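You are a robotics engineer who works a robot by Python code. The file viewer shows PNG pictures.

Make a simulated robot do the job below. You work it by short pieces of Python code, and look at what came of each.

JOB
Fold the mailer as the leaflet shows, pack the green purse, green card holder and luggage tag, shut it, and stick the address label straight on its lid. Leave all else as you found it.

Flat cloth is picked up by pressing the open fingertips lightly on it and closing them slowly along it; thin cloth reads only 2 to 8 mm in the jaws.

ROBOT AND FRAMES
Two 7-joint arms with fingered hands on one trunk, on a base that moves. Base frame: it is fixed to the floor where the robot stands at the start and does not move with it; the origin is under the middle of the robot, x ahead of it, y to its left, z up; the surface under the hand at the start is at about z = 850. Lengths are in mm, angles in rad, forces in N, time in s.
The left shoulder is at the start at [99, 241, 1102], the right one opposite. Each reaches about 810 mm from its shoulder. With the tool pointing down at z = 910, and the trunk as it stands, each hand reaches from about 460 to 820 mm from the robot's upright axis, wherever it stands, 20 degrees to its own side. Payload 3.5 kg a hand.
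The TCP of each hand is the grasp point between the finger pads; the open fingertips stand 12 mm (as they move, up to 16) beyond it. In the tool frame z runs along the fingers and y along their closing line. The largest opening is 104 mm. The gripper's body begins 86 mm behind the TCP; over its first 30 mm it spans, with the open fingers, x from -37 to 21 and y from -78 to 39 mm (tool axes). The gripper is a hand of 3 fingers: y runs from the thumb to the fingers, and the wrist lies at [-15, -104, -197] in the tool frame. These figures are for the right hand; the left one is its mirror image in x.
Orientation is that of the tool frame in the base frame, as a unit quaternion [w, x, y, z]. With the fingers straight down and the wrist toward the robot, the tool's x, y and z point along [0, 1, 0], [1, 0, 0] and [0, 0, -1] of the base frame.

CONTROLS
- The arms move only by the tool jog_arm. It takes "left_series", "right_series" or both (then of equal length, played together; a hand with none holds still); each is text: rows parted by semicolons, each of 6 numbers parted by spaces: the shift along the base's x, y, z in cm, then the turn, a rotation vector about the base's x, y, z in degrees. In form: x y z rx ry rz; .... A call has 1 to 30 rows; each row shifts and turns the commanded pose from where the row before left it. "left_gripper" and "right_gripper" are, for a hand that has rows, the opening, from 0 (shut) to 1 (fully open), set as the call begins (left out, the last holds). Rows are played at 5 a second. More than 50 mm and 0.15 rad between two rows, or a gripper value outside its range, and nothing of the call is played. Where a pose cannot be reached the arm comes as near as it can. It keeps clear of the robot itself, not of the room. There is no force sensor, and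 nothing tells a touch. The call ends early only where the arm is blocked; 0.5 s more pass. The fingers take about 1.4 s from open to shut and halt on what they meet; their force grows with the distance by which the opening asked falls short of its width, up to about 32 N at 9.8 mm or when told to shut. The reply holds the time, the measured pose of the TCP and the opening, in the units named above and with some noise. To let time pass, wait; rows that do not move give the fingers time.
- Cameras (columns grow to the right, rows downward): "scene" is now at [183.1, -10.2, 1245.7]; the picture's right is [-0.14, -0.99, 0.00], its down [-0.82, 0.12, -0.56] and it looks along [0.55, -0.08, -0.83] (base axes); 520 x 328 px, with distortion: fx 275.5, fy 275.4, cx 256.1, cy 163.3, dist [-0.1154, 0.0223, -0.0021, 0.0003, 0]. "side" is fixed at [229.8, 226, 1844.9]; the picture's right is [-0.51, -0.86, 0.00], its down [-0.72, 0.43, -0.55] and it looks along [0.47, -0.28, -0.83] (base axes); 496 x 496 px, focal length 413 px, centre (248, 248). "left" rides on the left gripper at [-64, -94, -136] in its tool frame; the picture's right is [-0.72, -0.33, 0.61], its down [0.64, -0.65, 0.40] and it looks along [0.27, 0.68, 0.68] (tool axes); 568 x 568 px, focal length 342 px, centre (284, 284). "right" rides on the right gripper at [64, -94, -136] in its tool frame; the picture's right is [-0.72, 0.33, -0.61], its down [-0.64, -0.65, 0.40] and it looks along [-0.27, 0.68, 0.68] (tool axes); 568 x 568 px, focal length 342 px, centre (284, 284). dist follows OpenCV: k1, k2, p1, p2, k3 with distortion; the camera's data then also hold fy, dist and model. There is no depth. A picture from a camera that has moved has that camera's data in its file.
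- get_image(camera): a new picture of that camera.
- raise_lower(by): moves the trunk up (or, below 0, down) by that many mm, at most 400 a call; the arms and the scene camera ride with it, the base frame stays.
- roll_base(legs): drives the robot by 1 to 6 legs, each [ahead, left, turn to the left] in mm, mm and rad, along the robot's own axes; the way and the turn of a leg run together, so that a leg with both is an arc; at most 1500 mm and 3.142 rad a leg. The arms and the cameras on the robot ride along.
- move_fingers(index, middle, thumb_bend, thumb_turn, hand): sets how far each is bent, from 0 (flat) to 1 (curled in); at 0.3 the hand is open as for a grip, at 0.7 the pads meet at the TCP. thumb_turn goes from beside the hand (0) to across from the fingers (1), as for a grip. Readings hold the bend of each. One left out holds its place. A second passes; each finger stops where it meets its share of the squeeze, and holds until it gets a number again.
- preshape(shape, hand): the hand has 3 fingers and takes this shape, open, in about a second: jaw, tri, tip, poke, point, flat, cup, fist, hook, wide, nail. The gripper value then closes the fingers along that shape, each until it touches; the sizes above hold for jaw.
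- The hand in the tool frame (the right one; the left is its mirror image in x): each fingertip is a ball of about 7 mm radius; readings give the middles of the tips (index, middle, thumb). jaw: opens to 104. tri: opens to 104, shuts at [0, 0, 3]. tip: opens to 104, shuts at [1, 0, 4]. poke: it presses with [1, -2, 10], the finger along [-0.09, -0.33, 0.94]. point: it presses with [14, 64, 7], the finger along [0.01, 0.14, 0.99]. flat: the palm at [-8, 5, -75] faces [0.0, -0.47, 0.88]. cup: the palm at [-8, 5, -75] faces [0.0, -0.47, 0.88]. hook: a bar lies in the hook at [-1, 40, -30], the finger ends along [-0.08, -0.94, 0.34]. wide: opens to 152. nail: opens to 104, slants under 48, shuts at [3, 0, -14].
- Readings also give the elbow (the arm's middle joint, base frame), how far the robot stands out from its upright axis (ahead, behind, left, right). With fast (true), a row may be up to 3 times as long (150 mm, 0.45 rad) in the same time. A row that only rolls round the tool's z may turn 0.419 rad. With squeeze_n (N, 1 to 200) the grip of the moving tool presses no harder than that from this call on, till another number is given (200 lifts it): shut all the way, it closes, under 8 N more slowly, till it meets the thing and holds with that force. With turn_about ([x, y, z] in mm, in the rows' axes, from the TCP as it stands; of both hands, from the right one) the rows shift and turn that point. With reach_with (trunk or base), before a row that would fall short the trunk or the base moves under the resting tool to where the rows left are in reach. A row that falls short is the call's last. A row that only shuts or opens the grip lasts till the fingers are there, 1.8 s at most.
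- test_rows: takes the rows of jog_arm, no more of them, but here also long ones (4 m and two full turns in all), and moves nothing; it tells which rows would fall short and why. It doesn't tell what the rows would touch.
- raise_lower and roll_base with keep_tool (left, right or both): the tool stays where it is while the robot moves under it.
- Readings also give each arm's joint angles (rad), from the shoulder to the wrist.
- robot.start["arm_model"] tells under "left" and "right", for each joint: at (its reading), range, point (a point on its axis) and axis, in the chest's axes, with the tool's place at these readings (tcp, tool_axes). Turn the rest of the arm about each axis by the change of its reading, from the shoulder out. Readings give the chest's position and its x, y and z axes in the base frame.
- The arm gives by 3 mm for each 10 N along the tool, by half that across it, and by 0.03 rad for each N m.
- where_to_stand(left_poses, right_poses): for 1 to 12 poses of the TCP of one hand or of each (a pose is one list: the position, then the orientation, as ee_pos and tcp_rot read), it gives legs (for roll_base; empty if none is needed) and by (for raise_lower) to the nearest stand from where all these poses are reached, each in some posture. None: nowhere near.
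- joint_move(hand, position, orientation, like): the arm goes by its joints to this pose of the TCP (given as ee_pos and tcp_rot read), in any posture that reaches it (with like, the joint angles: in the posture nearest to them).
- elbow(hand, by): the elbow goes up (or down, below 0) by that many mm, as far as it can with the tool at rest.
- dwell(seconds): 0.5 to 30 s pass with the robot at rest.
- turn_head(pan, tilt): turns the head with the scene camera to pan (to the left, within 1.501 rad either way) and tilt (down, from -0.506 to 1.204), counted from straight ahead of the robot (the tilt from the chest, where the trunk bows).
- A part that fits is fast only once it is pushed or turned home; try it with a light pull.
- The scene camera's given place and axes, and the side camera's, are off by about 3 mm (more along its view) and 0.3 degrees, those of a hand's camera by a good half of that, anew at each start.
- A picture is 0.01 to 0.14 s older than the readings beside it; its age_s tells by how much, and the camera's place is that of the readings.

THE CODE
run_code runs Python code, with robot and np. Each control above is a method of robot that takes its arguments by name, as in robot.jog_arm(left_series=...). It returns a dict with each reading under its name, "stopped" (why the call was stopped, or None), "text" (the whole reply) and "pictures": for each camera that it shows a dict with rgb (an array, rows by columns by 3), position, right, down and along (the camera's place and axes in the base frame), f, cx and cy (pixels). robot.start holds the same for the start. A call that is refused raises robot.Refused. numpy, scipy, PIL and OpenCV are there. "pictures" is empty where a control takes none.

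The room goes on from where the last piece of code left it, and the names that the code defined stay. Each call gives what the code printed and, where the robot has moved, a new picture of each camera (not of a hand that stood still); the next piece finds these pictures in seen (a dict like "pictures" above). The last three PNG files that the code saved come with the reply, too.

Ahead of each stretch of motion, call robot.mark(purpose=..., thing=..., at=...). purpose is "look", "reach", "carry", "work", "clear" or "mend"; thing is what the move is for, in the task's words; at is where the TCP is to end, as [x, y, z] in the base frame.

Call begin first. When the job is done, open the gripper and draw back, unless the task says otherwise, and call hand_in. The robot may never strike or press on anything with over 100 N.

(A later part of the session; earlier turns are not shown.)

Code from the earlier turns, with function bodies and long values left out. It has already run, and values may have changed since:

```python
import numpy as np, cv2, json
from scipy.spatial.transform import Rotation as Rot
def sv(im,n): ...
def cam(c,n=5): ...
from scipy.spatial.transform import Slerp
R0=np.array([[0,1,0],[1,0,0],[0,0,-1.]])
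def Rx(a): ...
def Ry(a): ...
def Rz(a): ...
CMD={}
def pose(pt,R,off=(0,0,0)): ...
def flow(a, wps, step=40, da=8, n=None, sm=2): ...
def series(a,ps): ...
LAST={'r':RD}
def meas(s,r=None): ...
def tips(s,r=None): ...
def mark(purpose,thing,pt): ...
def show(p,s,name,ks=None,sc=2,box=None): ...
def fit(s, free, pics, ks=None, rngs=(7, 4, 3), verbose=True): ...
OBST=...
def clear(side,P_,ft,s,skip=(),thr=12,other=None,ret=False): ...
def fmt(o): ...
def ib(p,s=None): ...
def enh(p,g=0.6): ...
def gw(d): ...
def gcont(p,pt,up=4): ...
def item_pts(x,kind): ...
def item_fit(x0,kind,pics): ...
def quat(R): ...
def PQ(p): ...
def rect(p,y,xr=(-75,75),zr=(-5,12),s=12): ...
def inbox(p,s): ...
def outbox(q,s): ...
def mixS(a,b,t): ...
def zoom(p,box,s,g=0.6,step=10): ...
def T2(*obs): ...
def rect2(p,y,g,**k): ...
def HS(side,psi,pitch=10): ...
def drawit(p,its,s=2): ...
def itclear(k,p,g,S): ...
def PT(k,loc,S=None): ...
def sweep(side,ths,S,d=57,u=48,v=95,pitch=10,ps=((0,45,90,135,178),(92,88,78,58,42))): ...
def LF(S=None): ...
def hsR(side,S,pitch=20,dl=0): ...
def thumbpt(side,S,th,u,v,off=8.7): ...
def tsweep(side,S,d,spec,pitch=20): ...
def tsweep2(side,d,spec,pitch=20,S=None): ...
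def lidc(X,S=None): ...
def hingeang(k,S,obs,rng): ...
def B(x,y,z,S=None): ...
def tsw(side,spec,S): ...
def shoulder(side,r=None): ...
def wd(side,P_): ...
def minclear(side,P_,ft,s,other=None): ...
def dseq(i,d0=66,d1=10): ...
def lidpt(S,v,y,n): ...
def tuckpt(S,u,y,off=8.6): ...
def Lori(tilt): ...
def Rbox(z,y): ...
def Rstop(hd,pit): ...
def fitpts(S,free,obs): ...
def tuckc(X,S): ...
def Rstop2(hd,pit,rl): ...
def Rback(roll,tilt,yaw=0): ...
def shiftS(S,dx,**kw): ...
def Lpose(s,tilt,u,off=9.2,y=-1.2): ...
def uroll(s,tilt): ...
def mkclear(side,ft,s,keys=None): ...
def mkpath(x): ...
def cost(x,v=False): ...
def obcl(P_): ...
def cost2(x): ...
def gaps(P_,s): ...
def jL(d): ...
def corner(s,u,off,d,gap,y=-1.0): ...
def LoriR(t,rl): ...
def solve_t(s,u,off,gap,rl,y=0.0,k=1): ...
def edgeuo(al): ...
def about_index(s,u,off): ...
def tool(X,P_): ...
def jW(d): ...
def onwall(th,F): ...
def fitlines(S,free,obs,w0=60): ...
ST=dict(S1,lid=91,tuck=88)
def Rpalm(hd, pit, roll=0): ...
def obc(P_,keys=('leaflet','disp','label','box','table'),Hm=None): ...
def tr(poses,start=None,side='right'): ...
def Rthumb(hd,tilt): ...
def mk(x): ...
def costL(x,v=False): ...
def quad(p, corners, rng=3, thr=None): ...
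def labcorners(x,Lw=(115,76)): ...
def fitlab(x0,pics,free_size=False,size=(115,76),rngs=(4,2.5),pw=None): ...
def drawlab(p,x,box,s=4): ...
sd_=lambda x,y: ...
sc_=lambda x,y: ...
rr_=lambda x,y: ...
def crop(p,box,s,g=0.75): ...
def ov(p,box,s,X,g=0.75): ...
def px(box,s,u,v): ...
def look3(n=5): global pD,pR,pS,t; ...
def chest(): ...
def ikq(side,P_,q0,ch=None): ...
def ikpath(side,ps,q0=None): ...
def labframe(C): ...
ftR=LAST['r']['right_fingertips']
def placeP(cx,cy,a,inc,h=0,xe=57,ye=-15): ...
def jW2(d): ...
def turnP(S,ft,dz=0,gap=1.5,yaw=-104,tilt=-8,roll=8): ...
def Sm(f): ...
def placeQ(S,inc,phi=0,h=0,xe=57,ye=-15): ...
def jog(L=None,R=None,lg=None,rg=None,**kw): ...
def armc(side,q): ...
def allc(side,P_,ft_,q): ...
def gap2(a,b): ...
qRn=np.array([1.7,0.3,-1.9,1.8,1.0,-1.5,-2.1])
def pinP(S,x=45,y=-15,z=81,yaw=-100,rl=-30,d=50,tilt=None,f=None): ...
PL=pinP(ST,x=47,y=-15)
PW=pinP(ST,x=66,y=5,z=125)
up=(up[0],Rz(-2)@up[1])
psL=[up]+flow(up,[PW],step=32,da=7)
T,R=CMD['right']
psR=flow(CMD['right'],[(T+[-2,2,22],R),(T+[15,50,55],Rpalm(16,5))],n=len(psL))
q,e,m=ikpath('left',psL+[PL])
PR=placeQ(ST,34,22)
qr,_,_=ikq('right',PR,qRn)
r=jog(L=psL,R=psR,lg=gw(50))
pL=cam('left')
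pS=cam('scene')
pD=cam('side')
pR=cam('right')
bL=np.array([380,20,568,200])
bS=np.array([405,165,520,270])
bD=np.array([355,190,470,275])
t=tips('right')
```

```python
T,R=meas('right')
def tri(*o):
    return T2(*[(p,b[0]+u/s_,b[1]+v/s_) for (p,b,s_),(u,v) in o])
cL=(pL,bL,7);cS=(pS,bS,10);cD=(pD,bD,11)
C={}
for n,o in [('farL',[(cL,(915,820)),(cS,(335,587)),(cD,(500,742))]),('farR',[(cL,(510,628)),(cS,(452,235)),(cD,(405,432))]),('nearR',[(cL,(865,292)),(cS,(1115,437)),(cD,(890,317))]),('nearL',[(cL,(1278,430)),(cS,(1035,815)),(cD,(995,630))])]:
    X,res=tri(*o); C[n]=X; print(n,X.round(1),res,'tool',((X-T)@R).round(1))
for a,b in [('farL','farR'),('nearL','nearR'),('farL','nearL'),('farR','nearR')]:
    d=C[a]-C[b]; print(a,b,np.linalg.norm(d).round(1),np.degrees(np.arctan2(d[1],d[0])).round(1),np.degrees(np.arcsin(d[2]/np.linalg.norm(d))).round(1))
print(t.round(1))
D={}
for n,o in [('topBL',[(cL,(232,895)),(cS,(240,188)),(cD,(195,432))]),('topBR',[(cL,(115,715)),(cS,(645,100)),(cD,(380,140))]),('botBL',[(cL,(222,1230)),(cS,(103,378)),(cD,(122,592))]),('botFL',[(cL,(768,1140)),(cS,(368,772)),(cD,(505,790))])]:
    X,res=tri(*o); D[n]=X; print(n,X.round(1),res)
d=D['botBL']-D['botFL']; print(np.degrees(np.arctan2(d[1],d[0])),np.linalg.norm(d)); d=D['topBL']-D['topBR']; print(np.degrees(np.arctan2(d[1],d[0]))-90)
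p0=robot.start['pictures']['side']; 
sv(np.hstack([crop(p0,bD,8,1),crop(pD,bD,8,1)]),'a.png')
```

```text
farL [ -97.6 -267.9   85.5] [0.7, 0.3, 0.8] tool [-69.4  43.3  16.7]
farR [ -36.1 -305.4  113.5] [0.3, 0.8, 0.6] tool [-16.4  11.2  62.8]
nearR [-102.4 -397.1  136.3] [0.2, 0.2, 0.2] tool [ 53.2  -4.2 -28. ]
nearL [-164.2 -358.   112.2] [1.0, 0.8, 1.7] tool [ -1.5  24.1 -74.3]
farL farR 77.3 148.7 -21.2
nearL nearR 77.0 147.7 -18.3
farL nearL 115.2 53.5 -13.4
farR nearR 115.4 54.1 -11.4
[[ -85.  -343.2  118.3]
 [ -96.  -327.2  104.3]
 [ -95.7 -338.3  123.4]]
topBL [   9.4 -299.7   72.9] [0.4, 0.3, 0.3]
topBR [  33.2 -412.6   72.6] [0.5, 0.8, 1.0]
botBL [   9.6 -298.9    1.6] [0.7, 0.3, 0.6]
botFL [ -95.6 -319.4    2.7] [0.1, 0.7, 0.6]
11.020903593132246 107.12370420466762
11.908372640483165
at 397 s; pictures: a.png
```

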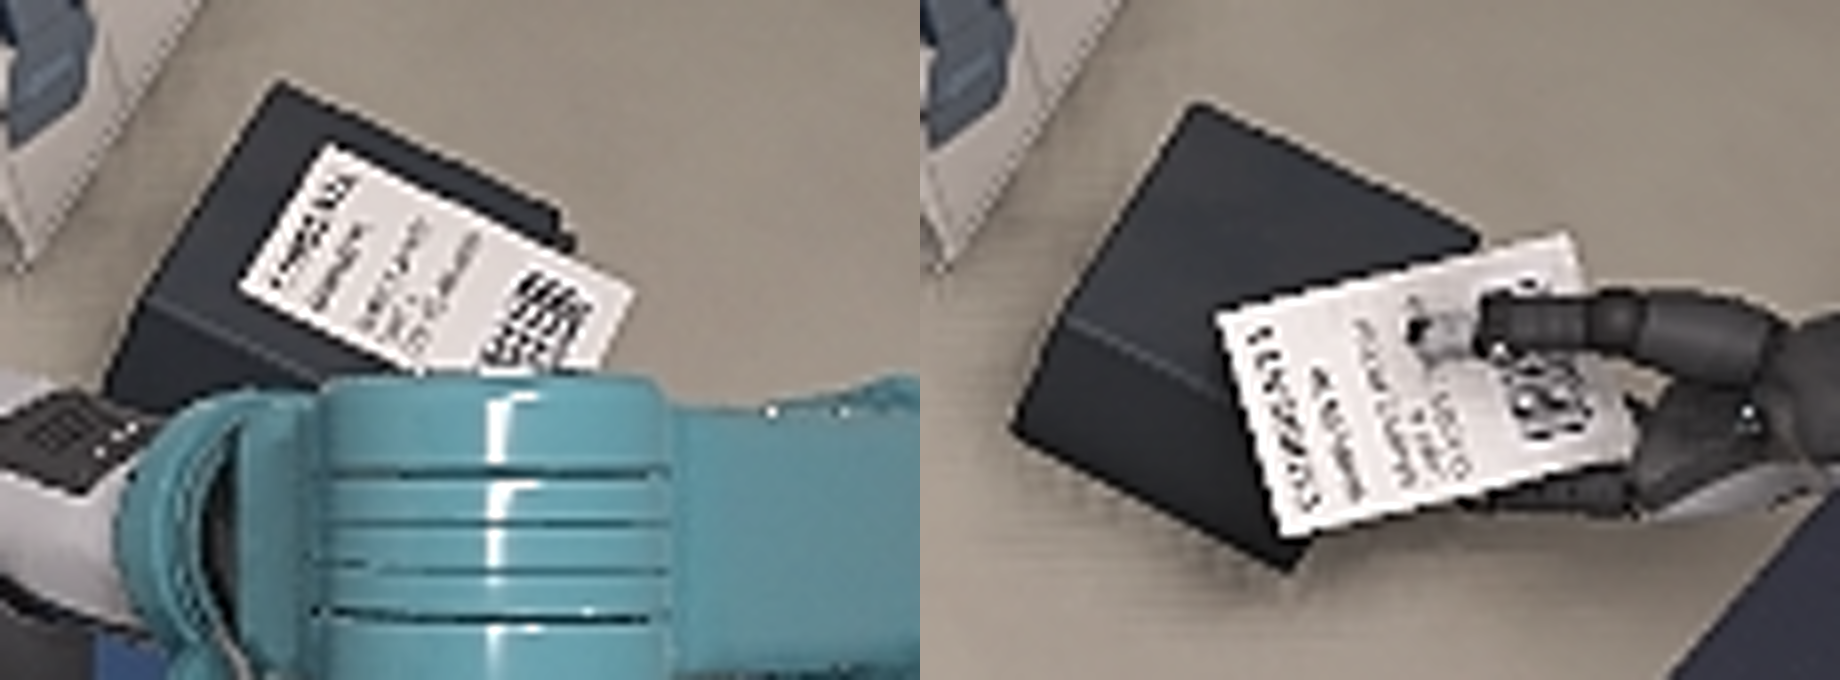

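```python
ftR=LAST['r']['right_fingertips']
Fo,Fr=labframe(C); Ft=(Fo-T)@R; FR_=R.T@Fr; print(Ft.round(1)); print(np.round(FR_,2).tolist())
print('tips in label frame',((t-Fo)@Fr).round(1).tolist())
s=fit(ST,['x','y','a'],[pL,pS,pD,pR],rngs=(6,4,3)); ST.update(x=s['x'],y=s['y'],a=s['a']); OBST['box']=([ST['x'],ST['y'],38],[79,122,38],ST['a'])
ql=np.array(LAST['r']['left_joint angles']); ftL=LAST['r']['left_fingertips']
for inc in (25,30,35,40):
    PR=placeQ(ST,inc,0); qr,e,m=ikq('right',PR,qRn)
    z=PR[1][:,2]
    print(inc,ib(PR[0]).round(),'hd',np.degrees(np.arctan2(z[1],z[0])).round(),'pit',np.degrees(-np.arcsin(z[2])).round(),round(wd('right',PR)),qr.round(1),round(e,1),round(m,2),fmt({k:v for k,v in clear('right',PR,ftR,ST,thr=15).items() if k[0]=='lid'}))
    PL=pinP(ST,x=47,y=-15,f=ftL); q2,e2,m2=ikq('left',PL,ql); print('   ',gap2(allc('left',PL,ftL,q2),allc('right',PR,ftR,qr)))
show(enh(pL,0.7),ST,'a.png',ks=['F','K','lid','sR','sL','oR'],sc=2)
```

```text
[-42.9  27.3  39.8]
[[-0.59, -0.69, -0.4], [0.15, 0.4, -0.9], [0.79, -0.6, -0.13]]
tips in label frame [[-59.0, -19.8, -0.7], [-49.8, 1.7, -5.8], [-62.5, -10.6, 7.5]]
807 medres 0.51 {'x': '25.0+-0.1', 'y': '42.9+-0.1', 'a': '42.7+-0.1'}
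25 [  7. -32. 111.] hd 0.0 pit 27.0 411 [ 1.6  0.4 -1.7  1.8  1.  -1.3 -1.6] 0.0 0.67 lid/middle:-0.1 lid/midtip:-0.1
    {'all': 17}
30 [ 10. -32. 115.] hd -1.0 pit 31.0 428 [ 1.6  0.3 -1.7  1.7  1.1 -1.4 -1.6] 0.0 0.62 lid/middle:4.9 lid/midtip:4.9
    {'all': 17}
35 [ 14. -32. 119.] hd -4.0 pit 34.0 447 [ 1.6  0.2 -1.7  1.6  1.2 -1.4 -1.7] 0.0 0.57 lid/middle:9.8 lid/midtip:9.8
    {'all': 16}
40 [ 18. -32. 122.] hd -6.0 pit 38.0 467 [ 1.6  0.2 -1.6  1.5  1.3 -1.5 -1.8] 0.0 0.51 lid/middle:14.6 lid/midtip:14.6
    {(5, 4): 55, 'all': 15}
at 397 s; pictures: a.png
```

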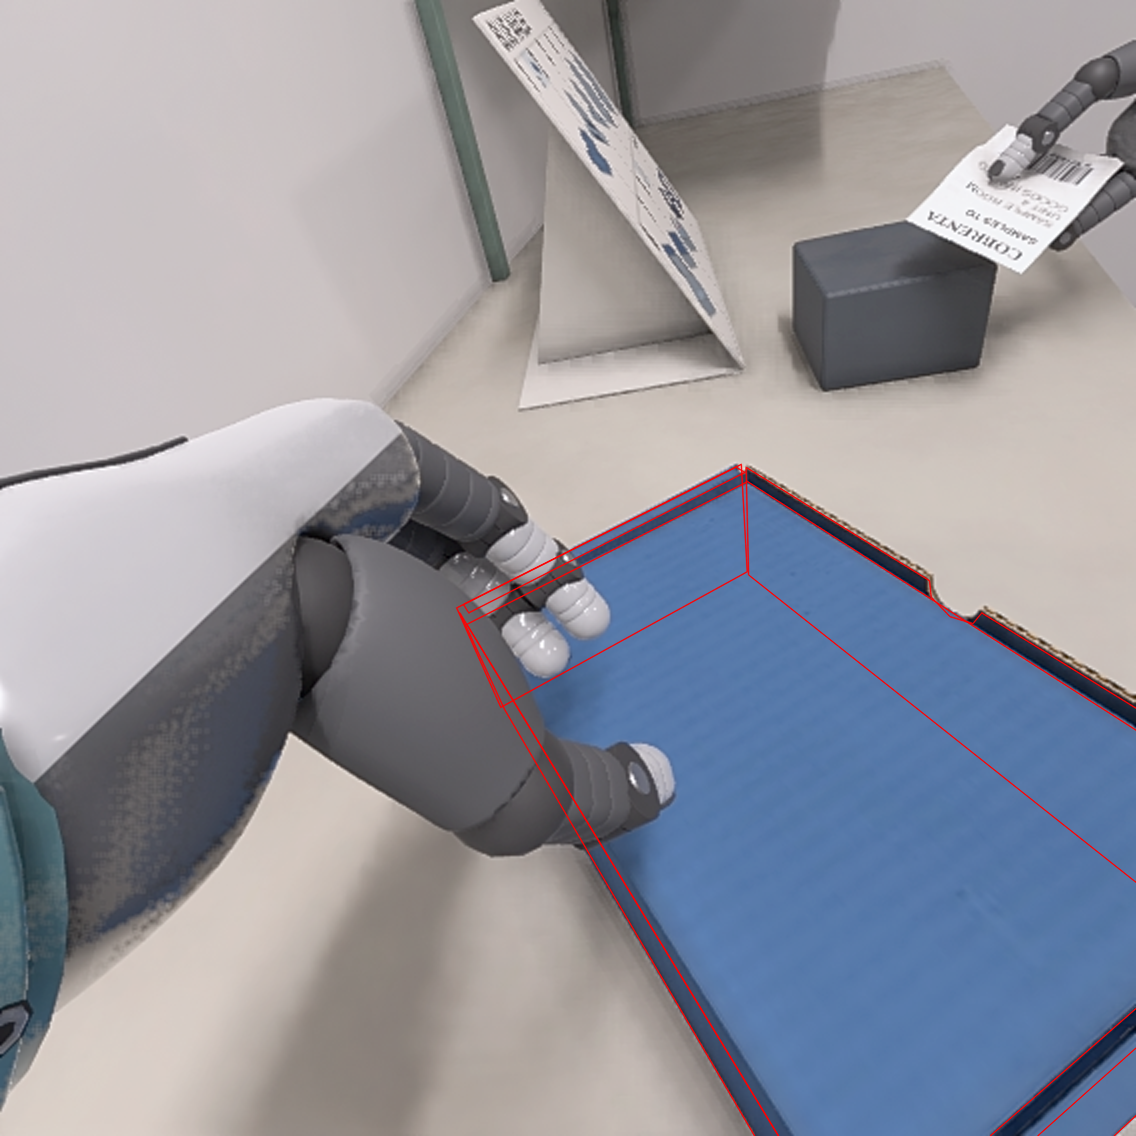

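```python
PH=placeQ(ST,32,0,h=16,xe=58,ye=-12)
T,R=CMD['right']
ps=flow(CMD['right'],[(np.array([-35,-200,155.]),Rpalm(10,16)),(PH[0]+[-8,-40,14],Slerp([0,1],Rot.from_matrix([Rpalm(10,16),PH[1]]))(0.8).as_matrix()),PH],step=33,da=4)
Ct=np.array([(C[k]-meas('right')[0])@meas('right')[1] for k in ('farL','farR','nearR','nearL')])
for P_ in ps: print(P_[0].round(),round(wd('right',P_)),(P_[0]+Ct@P_[1].T)[:,2].min().round(),fmt(clear('right',P_,ftR,ST,thr=18,other=(meas('left'),ftL))))
print(tr(ps))
mark('carry','address label',PH[0])
r=jog(R=ps)
pL=cam('left'); pS=cam('scene'); pD=cam('side'); pR=cam('right')
```

```text
[ -79. -310.  136.] 270 91.0 disp/middle:14.2
[ -68. -282.  141.] 256 96.0 
[ -57. -254.  146.] 248 100.0 
[ -45. -225.  150.] 246 104.0 
[ -34. -197.  153.] 252 107.0 
[ -22. -169.  153.] 263 107.0 
[ -10. -140.  152.] 280 107.0 
[   3. -112.  151.] 300 106.0 
[ 15. -84. 150.] 324 105.0 
[ 27. -55. 148.] 350 104.0 
[ 38. -27. 146.] 377 101.0 
[ 47.   2. 140.] 405 96.0 
[ 54.  30. 133.] 434 89.0 
every row is in reach
right [ 55.   28.  131.4] err [ 0.9 -2.4 -1.1] 0.2 [0.64, 0.57, 0.77, 1.0] [[6.3, 11.2, 5.1], [-12.1, 25.7, 0.2], [-1.4, 6.9, -4.2]] [ 1.6  0.3 -1.6  1.7  1.1 -1.5 -1.7]
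at 400 s; pictures: scene, right, side
```

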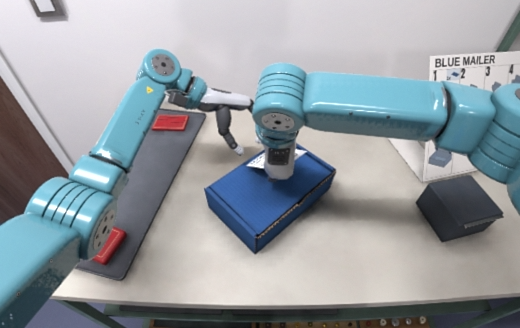

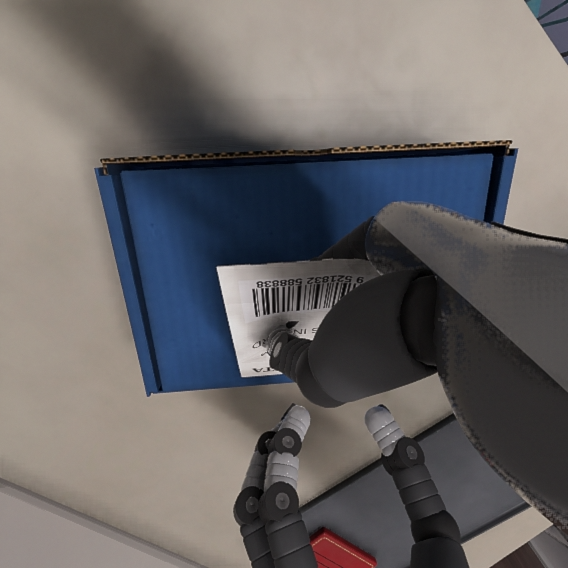

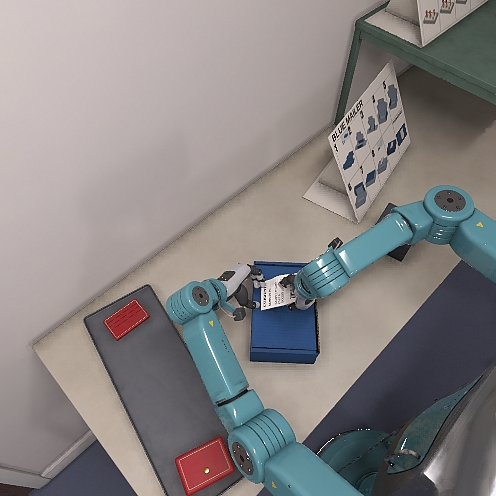

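```python
T,R=meas('right'); Cw=T+Ct@R.T; print(ib(Cw).round(1))
bL=np.array([250,130,530,430]); bR=np.array([190,220,400,420]); bD=np.array([230,245,340,340]); bS=np.array([220,125,330,205])
sv(ov(pL,bL,5,Cw,0.8),'a.png'); sv(ov(pR,bR,6,Cw,0.8),'b.png'); sv(np.vstack([ov(pD,bD,10,Cw,1),ov(pS,bS,10,Cw,1)]),'c.png')
s=fit(ST,['x','y','a'],[pL,pS,pD,pR],rngs=(6,4,3))
s2=fit(ST,['x','y','a'],[pR],rngs=(6,4,3)); s3=fit(ST,['x','y','a'],[pL],rngs=(6,4,3)); s4=fit(ST,['x','y','a'],[pS,pD],rngs=(6,4,3))
```

```text
[[ 56.7  24.1  87.7]
 [ 57.5 -53.2  89.1]
 [-41.6 -53.2 148.3]
 [-40.   23.8 150.3]]
626 medres 0.44 {'x': '25.1+-0.1', 'y': '43.3+-0.1', 'a': '43.1+-0.1'}
50 medres 0.07 {'x': '22.6+-0.2', 'y': '37.7+-0.2', 'a': '43.1+-0.1'}
43 medres 0.16 {'x': '26.4+-0.3', 'y': '41.8+-0.3', 'a': '43.2+-0.3'}
557 medres 0.41 {'x': '24.8+-0.2', 'y': '43.2+-0.2', 'a': '43.0+-0.1'}
at 400 s; pictures: a.png, b.png, c.png
```

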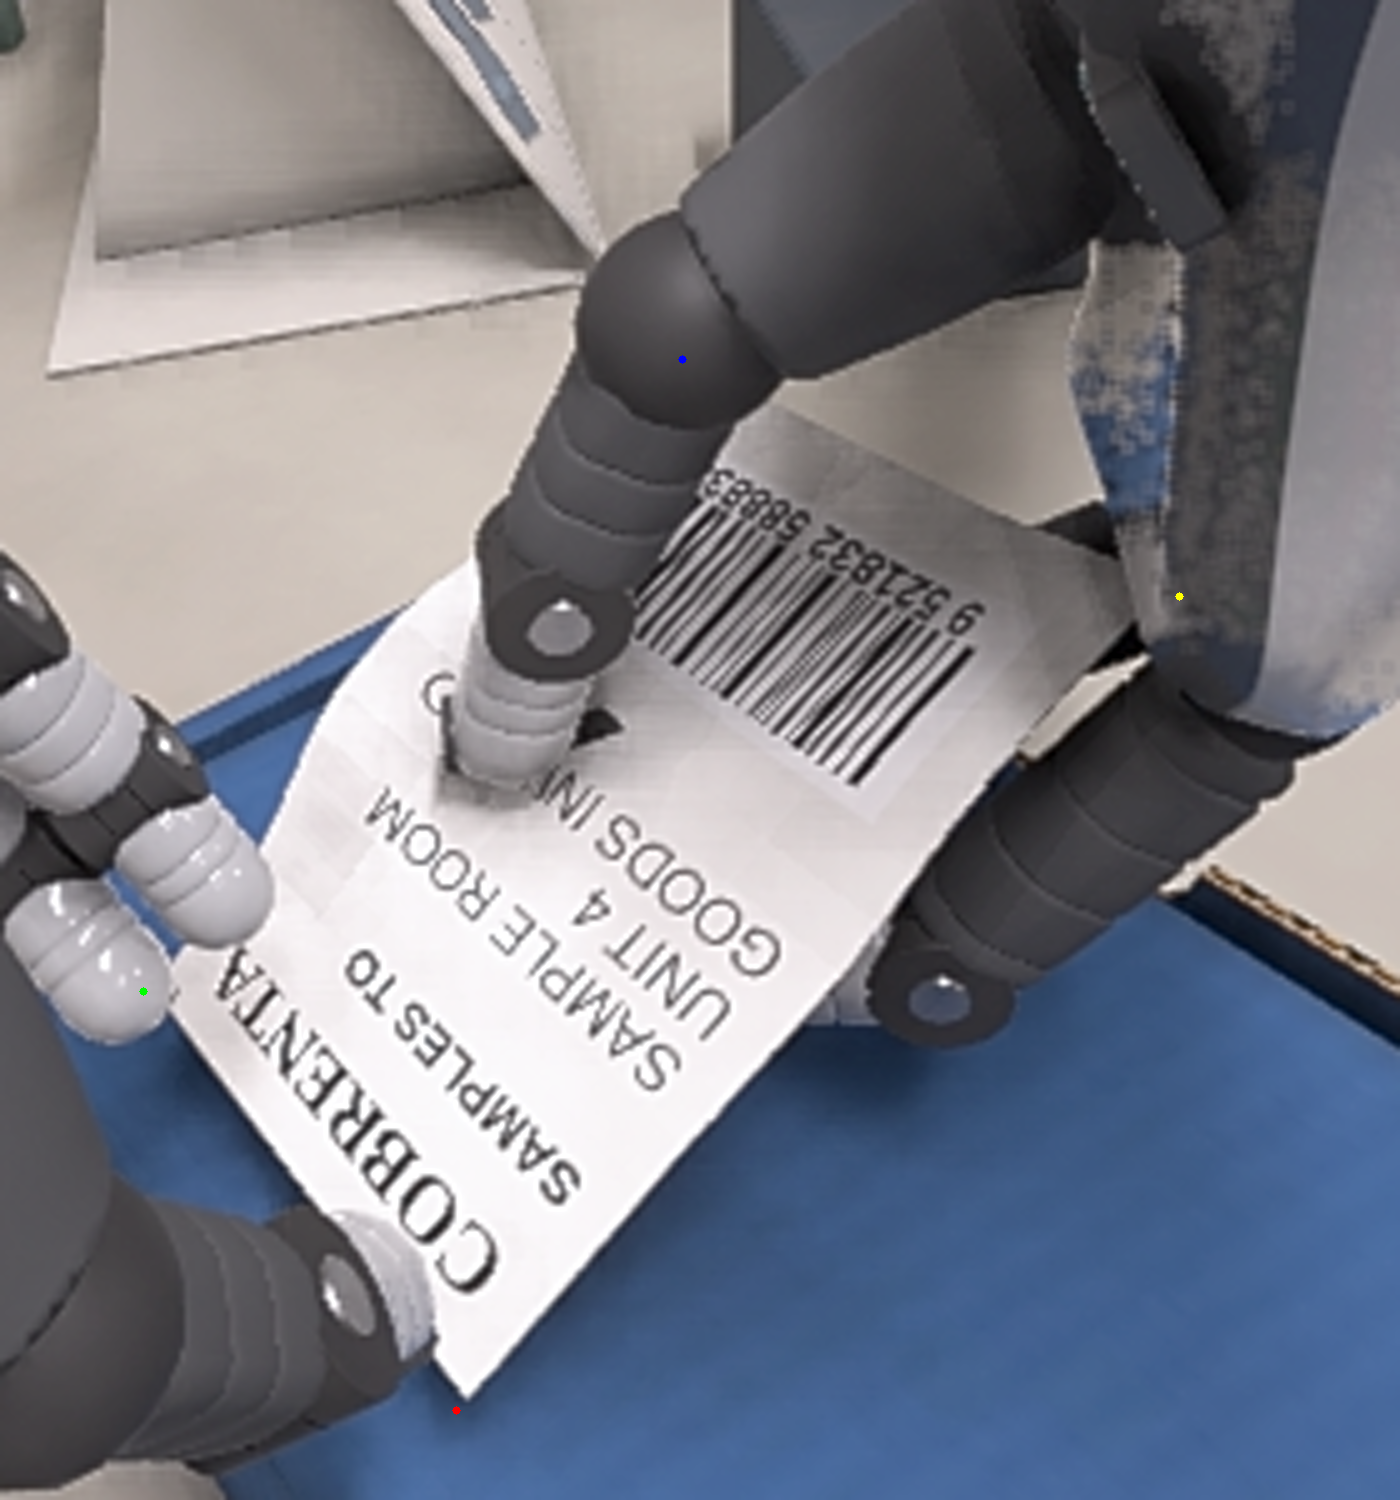

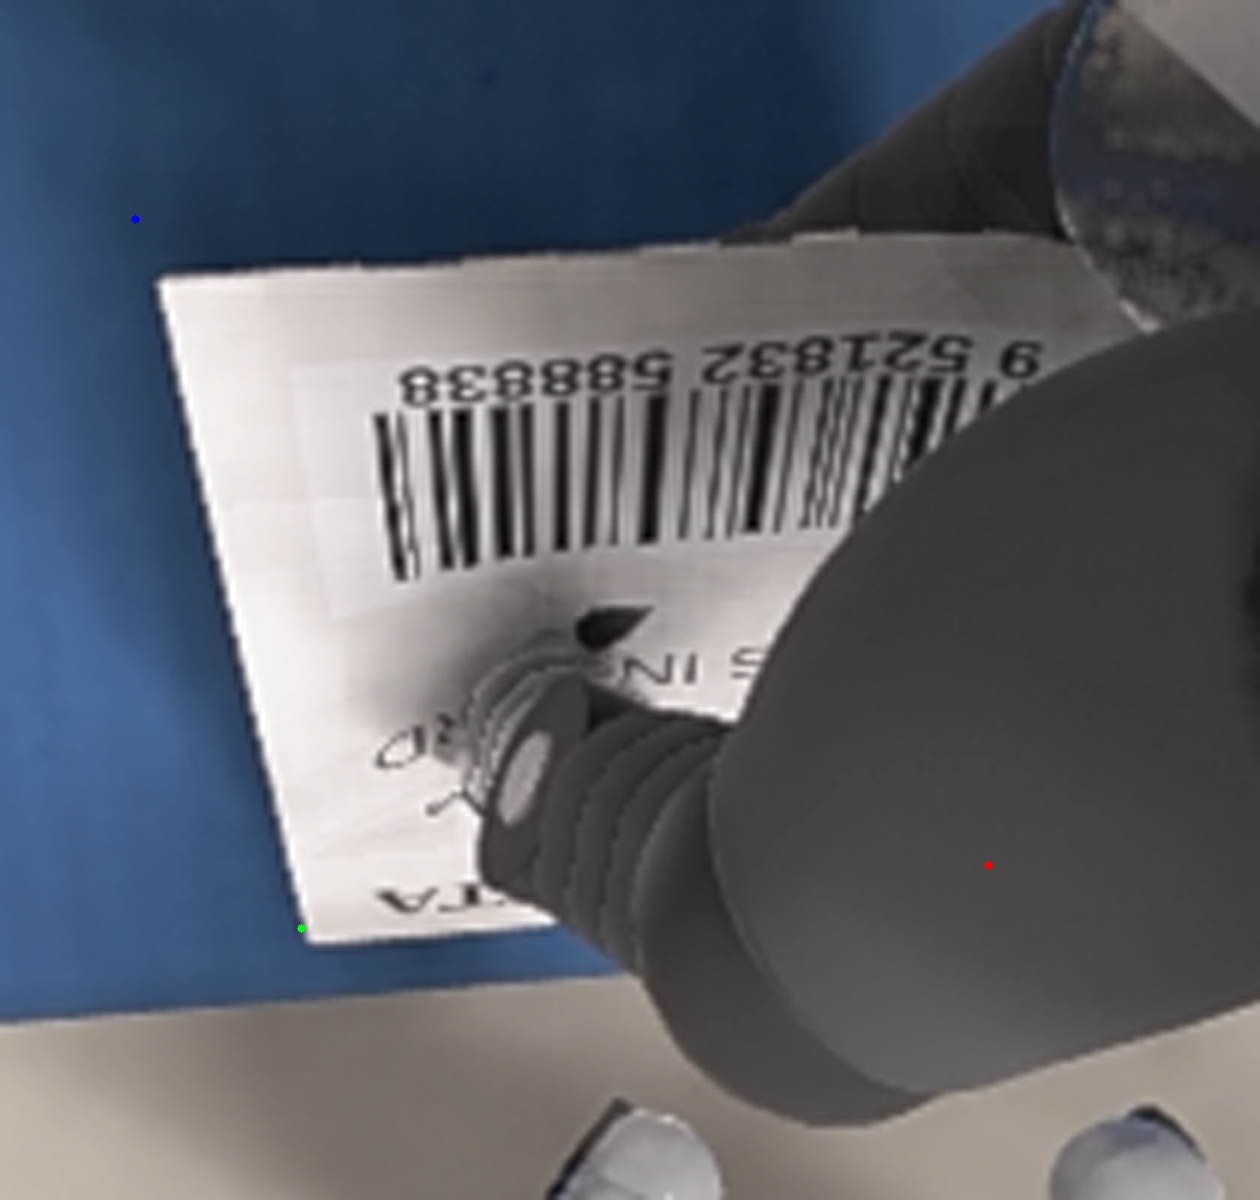

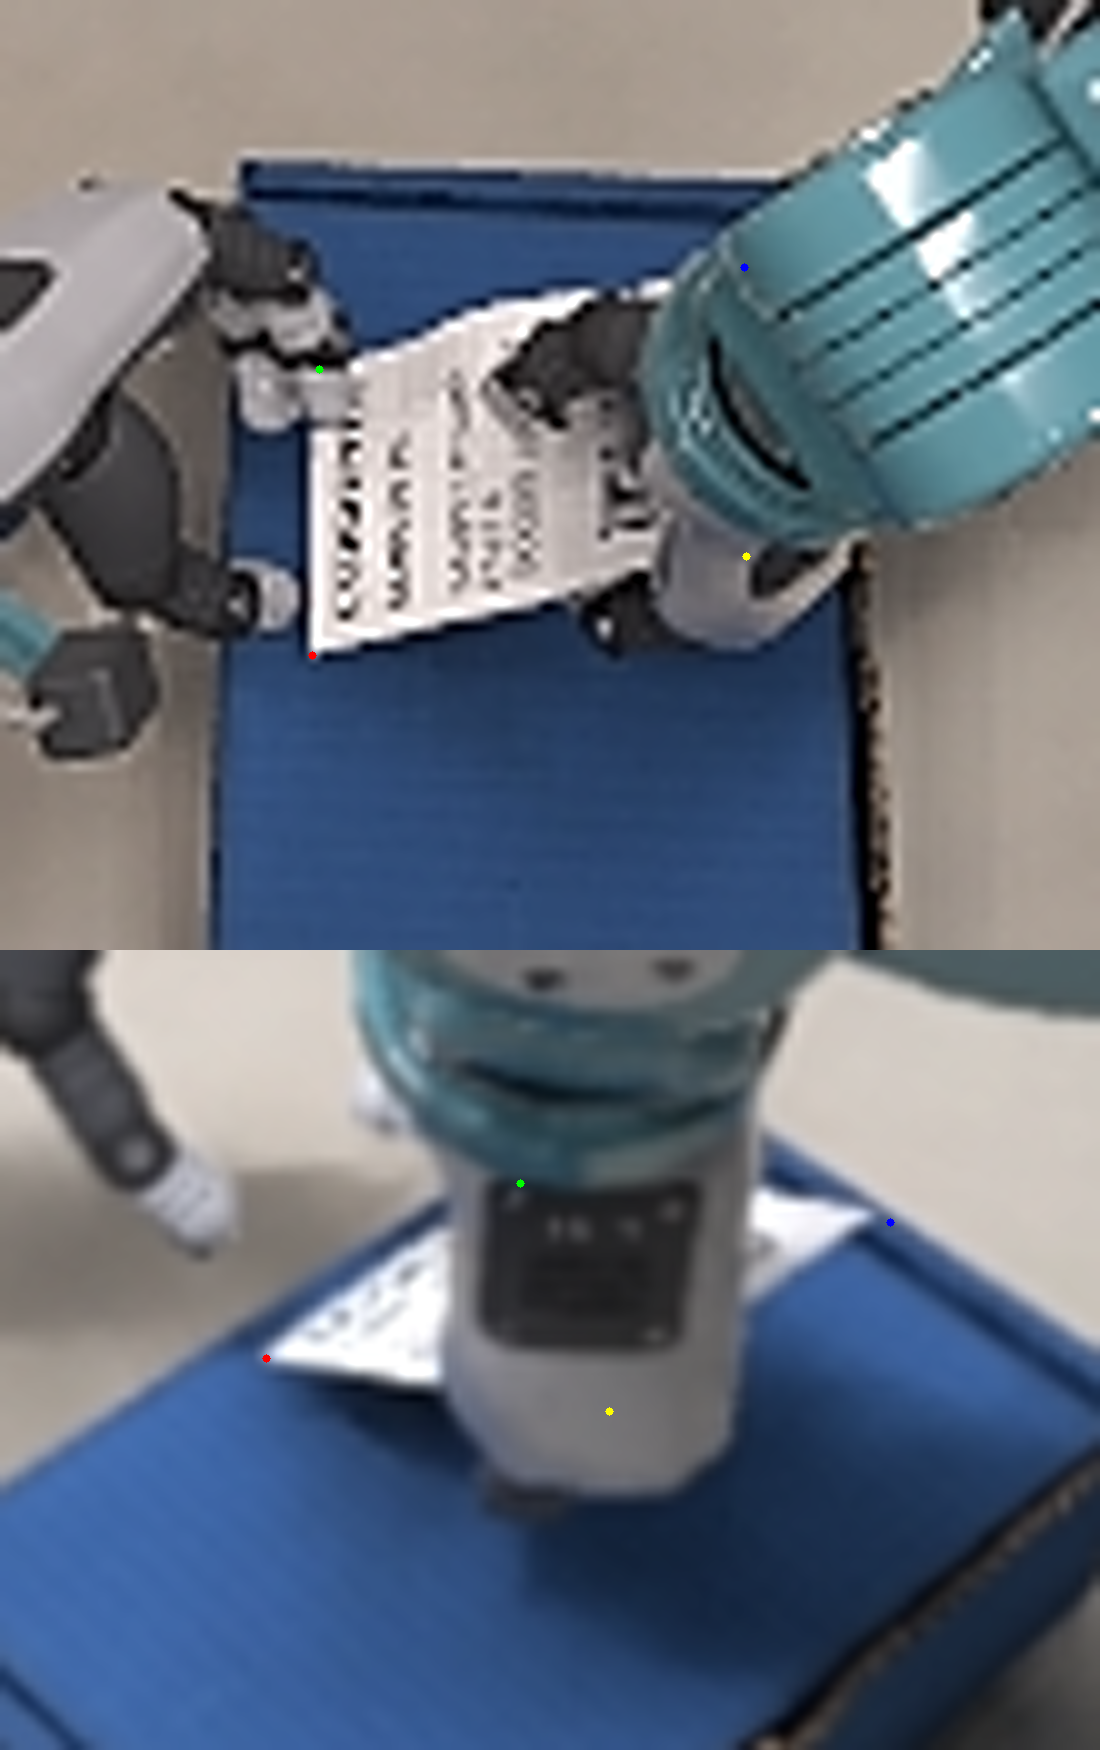

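```python
ST.update(x=s['x'],y=s['y'],a=s['a'])
X,res=T2((pL,250+940/5,130+1000/5),(pD,230+603/10,245+627/10)); print('knuckle',ib(X).round(1),res)
CMD['left']=meas('left'); CMD['right']=meas('right'); T,R=CMD['right']
ftL=LAST['r']['left_fingertips']
psR=[(T+[0,0,-d],R) for d in (5,10,13.5,15)]
Lp=lambda x,z,y=-14.5: pinP(ST,x=x,y=y,z=z,f=ftL)
psL=flow(CMD['left'],[Lp(56,97)],n=4)
print(fmt(clear('right',psR[-1],ftR,ST,thr=12)))
print(gap2(allc('left',Lp(47.5,78),ftL,ikq('left',Lp(47.5,78),ql)[0]),allc('right',(psR[-1][0]+B(5,0,-3)-B(0,0,0),R),ftR,np.array(LAST['r']['right_joint angles']))))
mark('carry','address label',psR[-1][0])
r=jog(L=psL,R=psR)
pL=cam('left'); pS=cam('scene'); pD=cam('side'); pR=cam('right')
T,R=meas('right'); Cw=T+Ct@R.T; print(ib(Cw).round(1)); print(ib(tips('left')).round(1))
bL=np.array([200,100,530,430])
sv(ov(pL,bL,4,Cw,0.8),'a.png'); sv(ov(pR,np.array([150,220,420,450]),5,Cw,0.8),'b.png'); sv(np.vstack([ov(pD,bD,10,Cw,1),ov(pS,bS,10,Cw,1)]),'c.png')
```

```text
knuckle [-12.4  24.  107.8] [0.2, 0.2]
box/middle:3.3 box/midtip:3.3 lid/middle:6.7 lid/midtip:6.7
{'all': 13}
left [ 72.1  68.8 103.2] err [-1.7 -0.4  0.1] 0.3 [0.57, 0.57, 0.55, 1.0] [[-5.2, 24.9, 3.4], [10.7, 23.8, 4.3], [0.0, -26.0, 3.4]] [ 1.1  0.  -0.4  0.9 -2.   1.4  2.6]
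right [ 54.3  30.4 115.9] err [-0.7  2.4 -0.5] 0.3 [0.64, 0.57, 0.77, 1.0] [[6.3, 11.2, 5.1], [-12.1, 25.7, 0.2], [-1.4, 6.9, -4.2]] [ 1.6  0.3 -1.6  1.7  1.1 -1.4 -1.7]
[[ 57.7  25.9  72.4]
 [ 58.2 -51.4  73.8]
 [-41.1 -51.  132.6]
 [-39.2  26.  134.6]]
[[ 41.3 -36.8 105.8]
 [ 54.4 -39.   97. ]
 [ 54.6  11.9  97.2]]
at 401 s; pictures: scene, right, left, side, a.png, b.png, c.png
```

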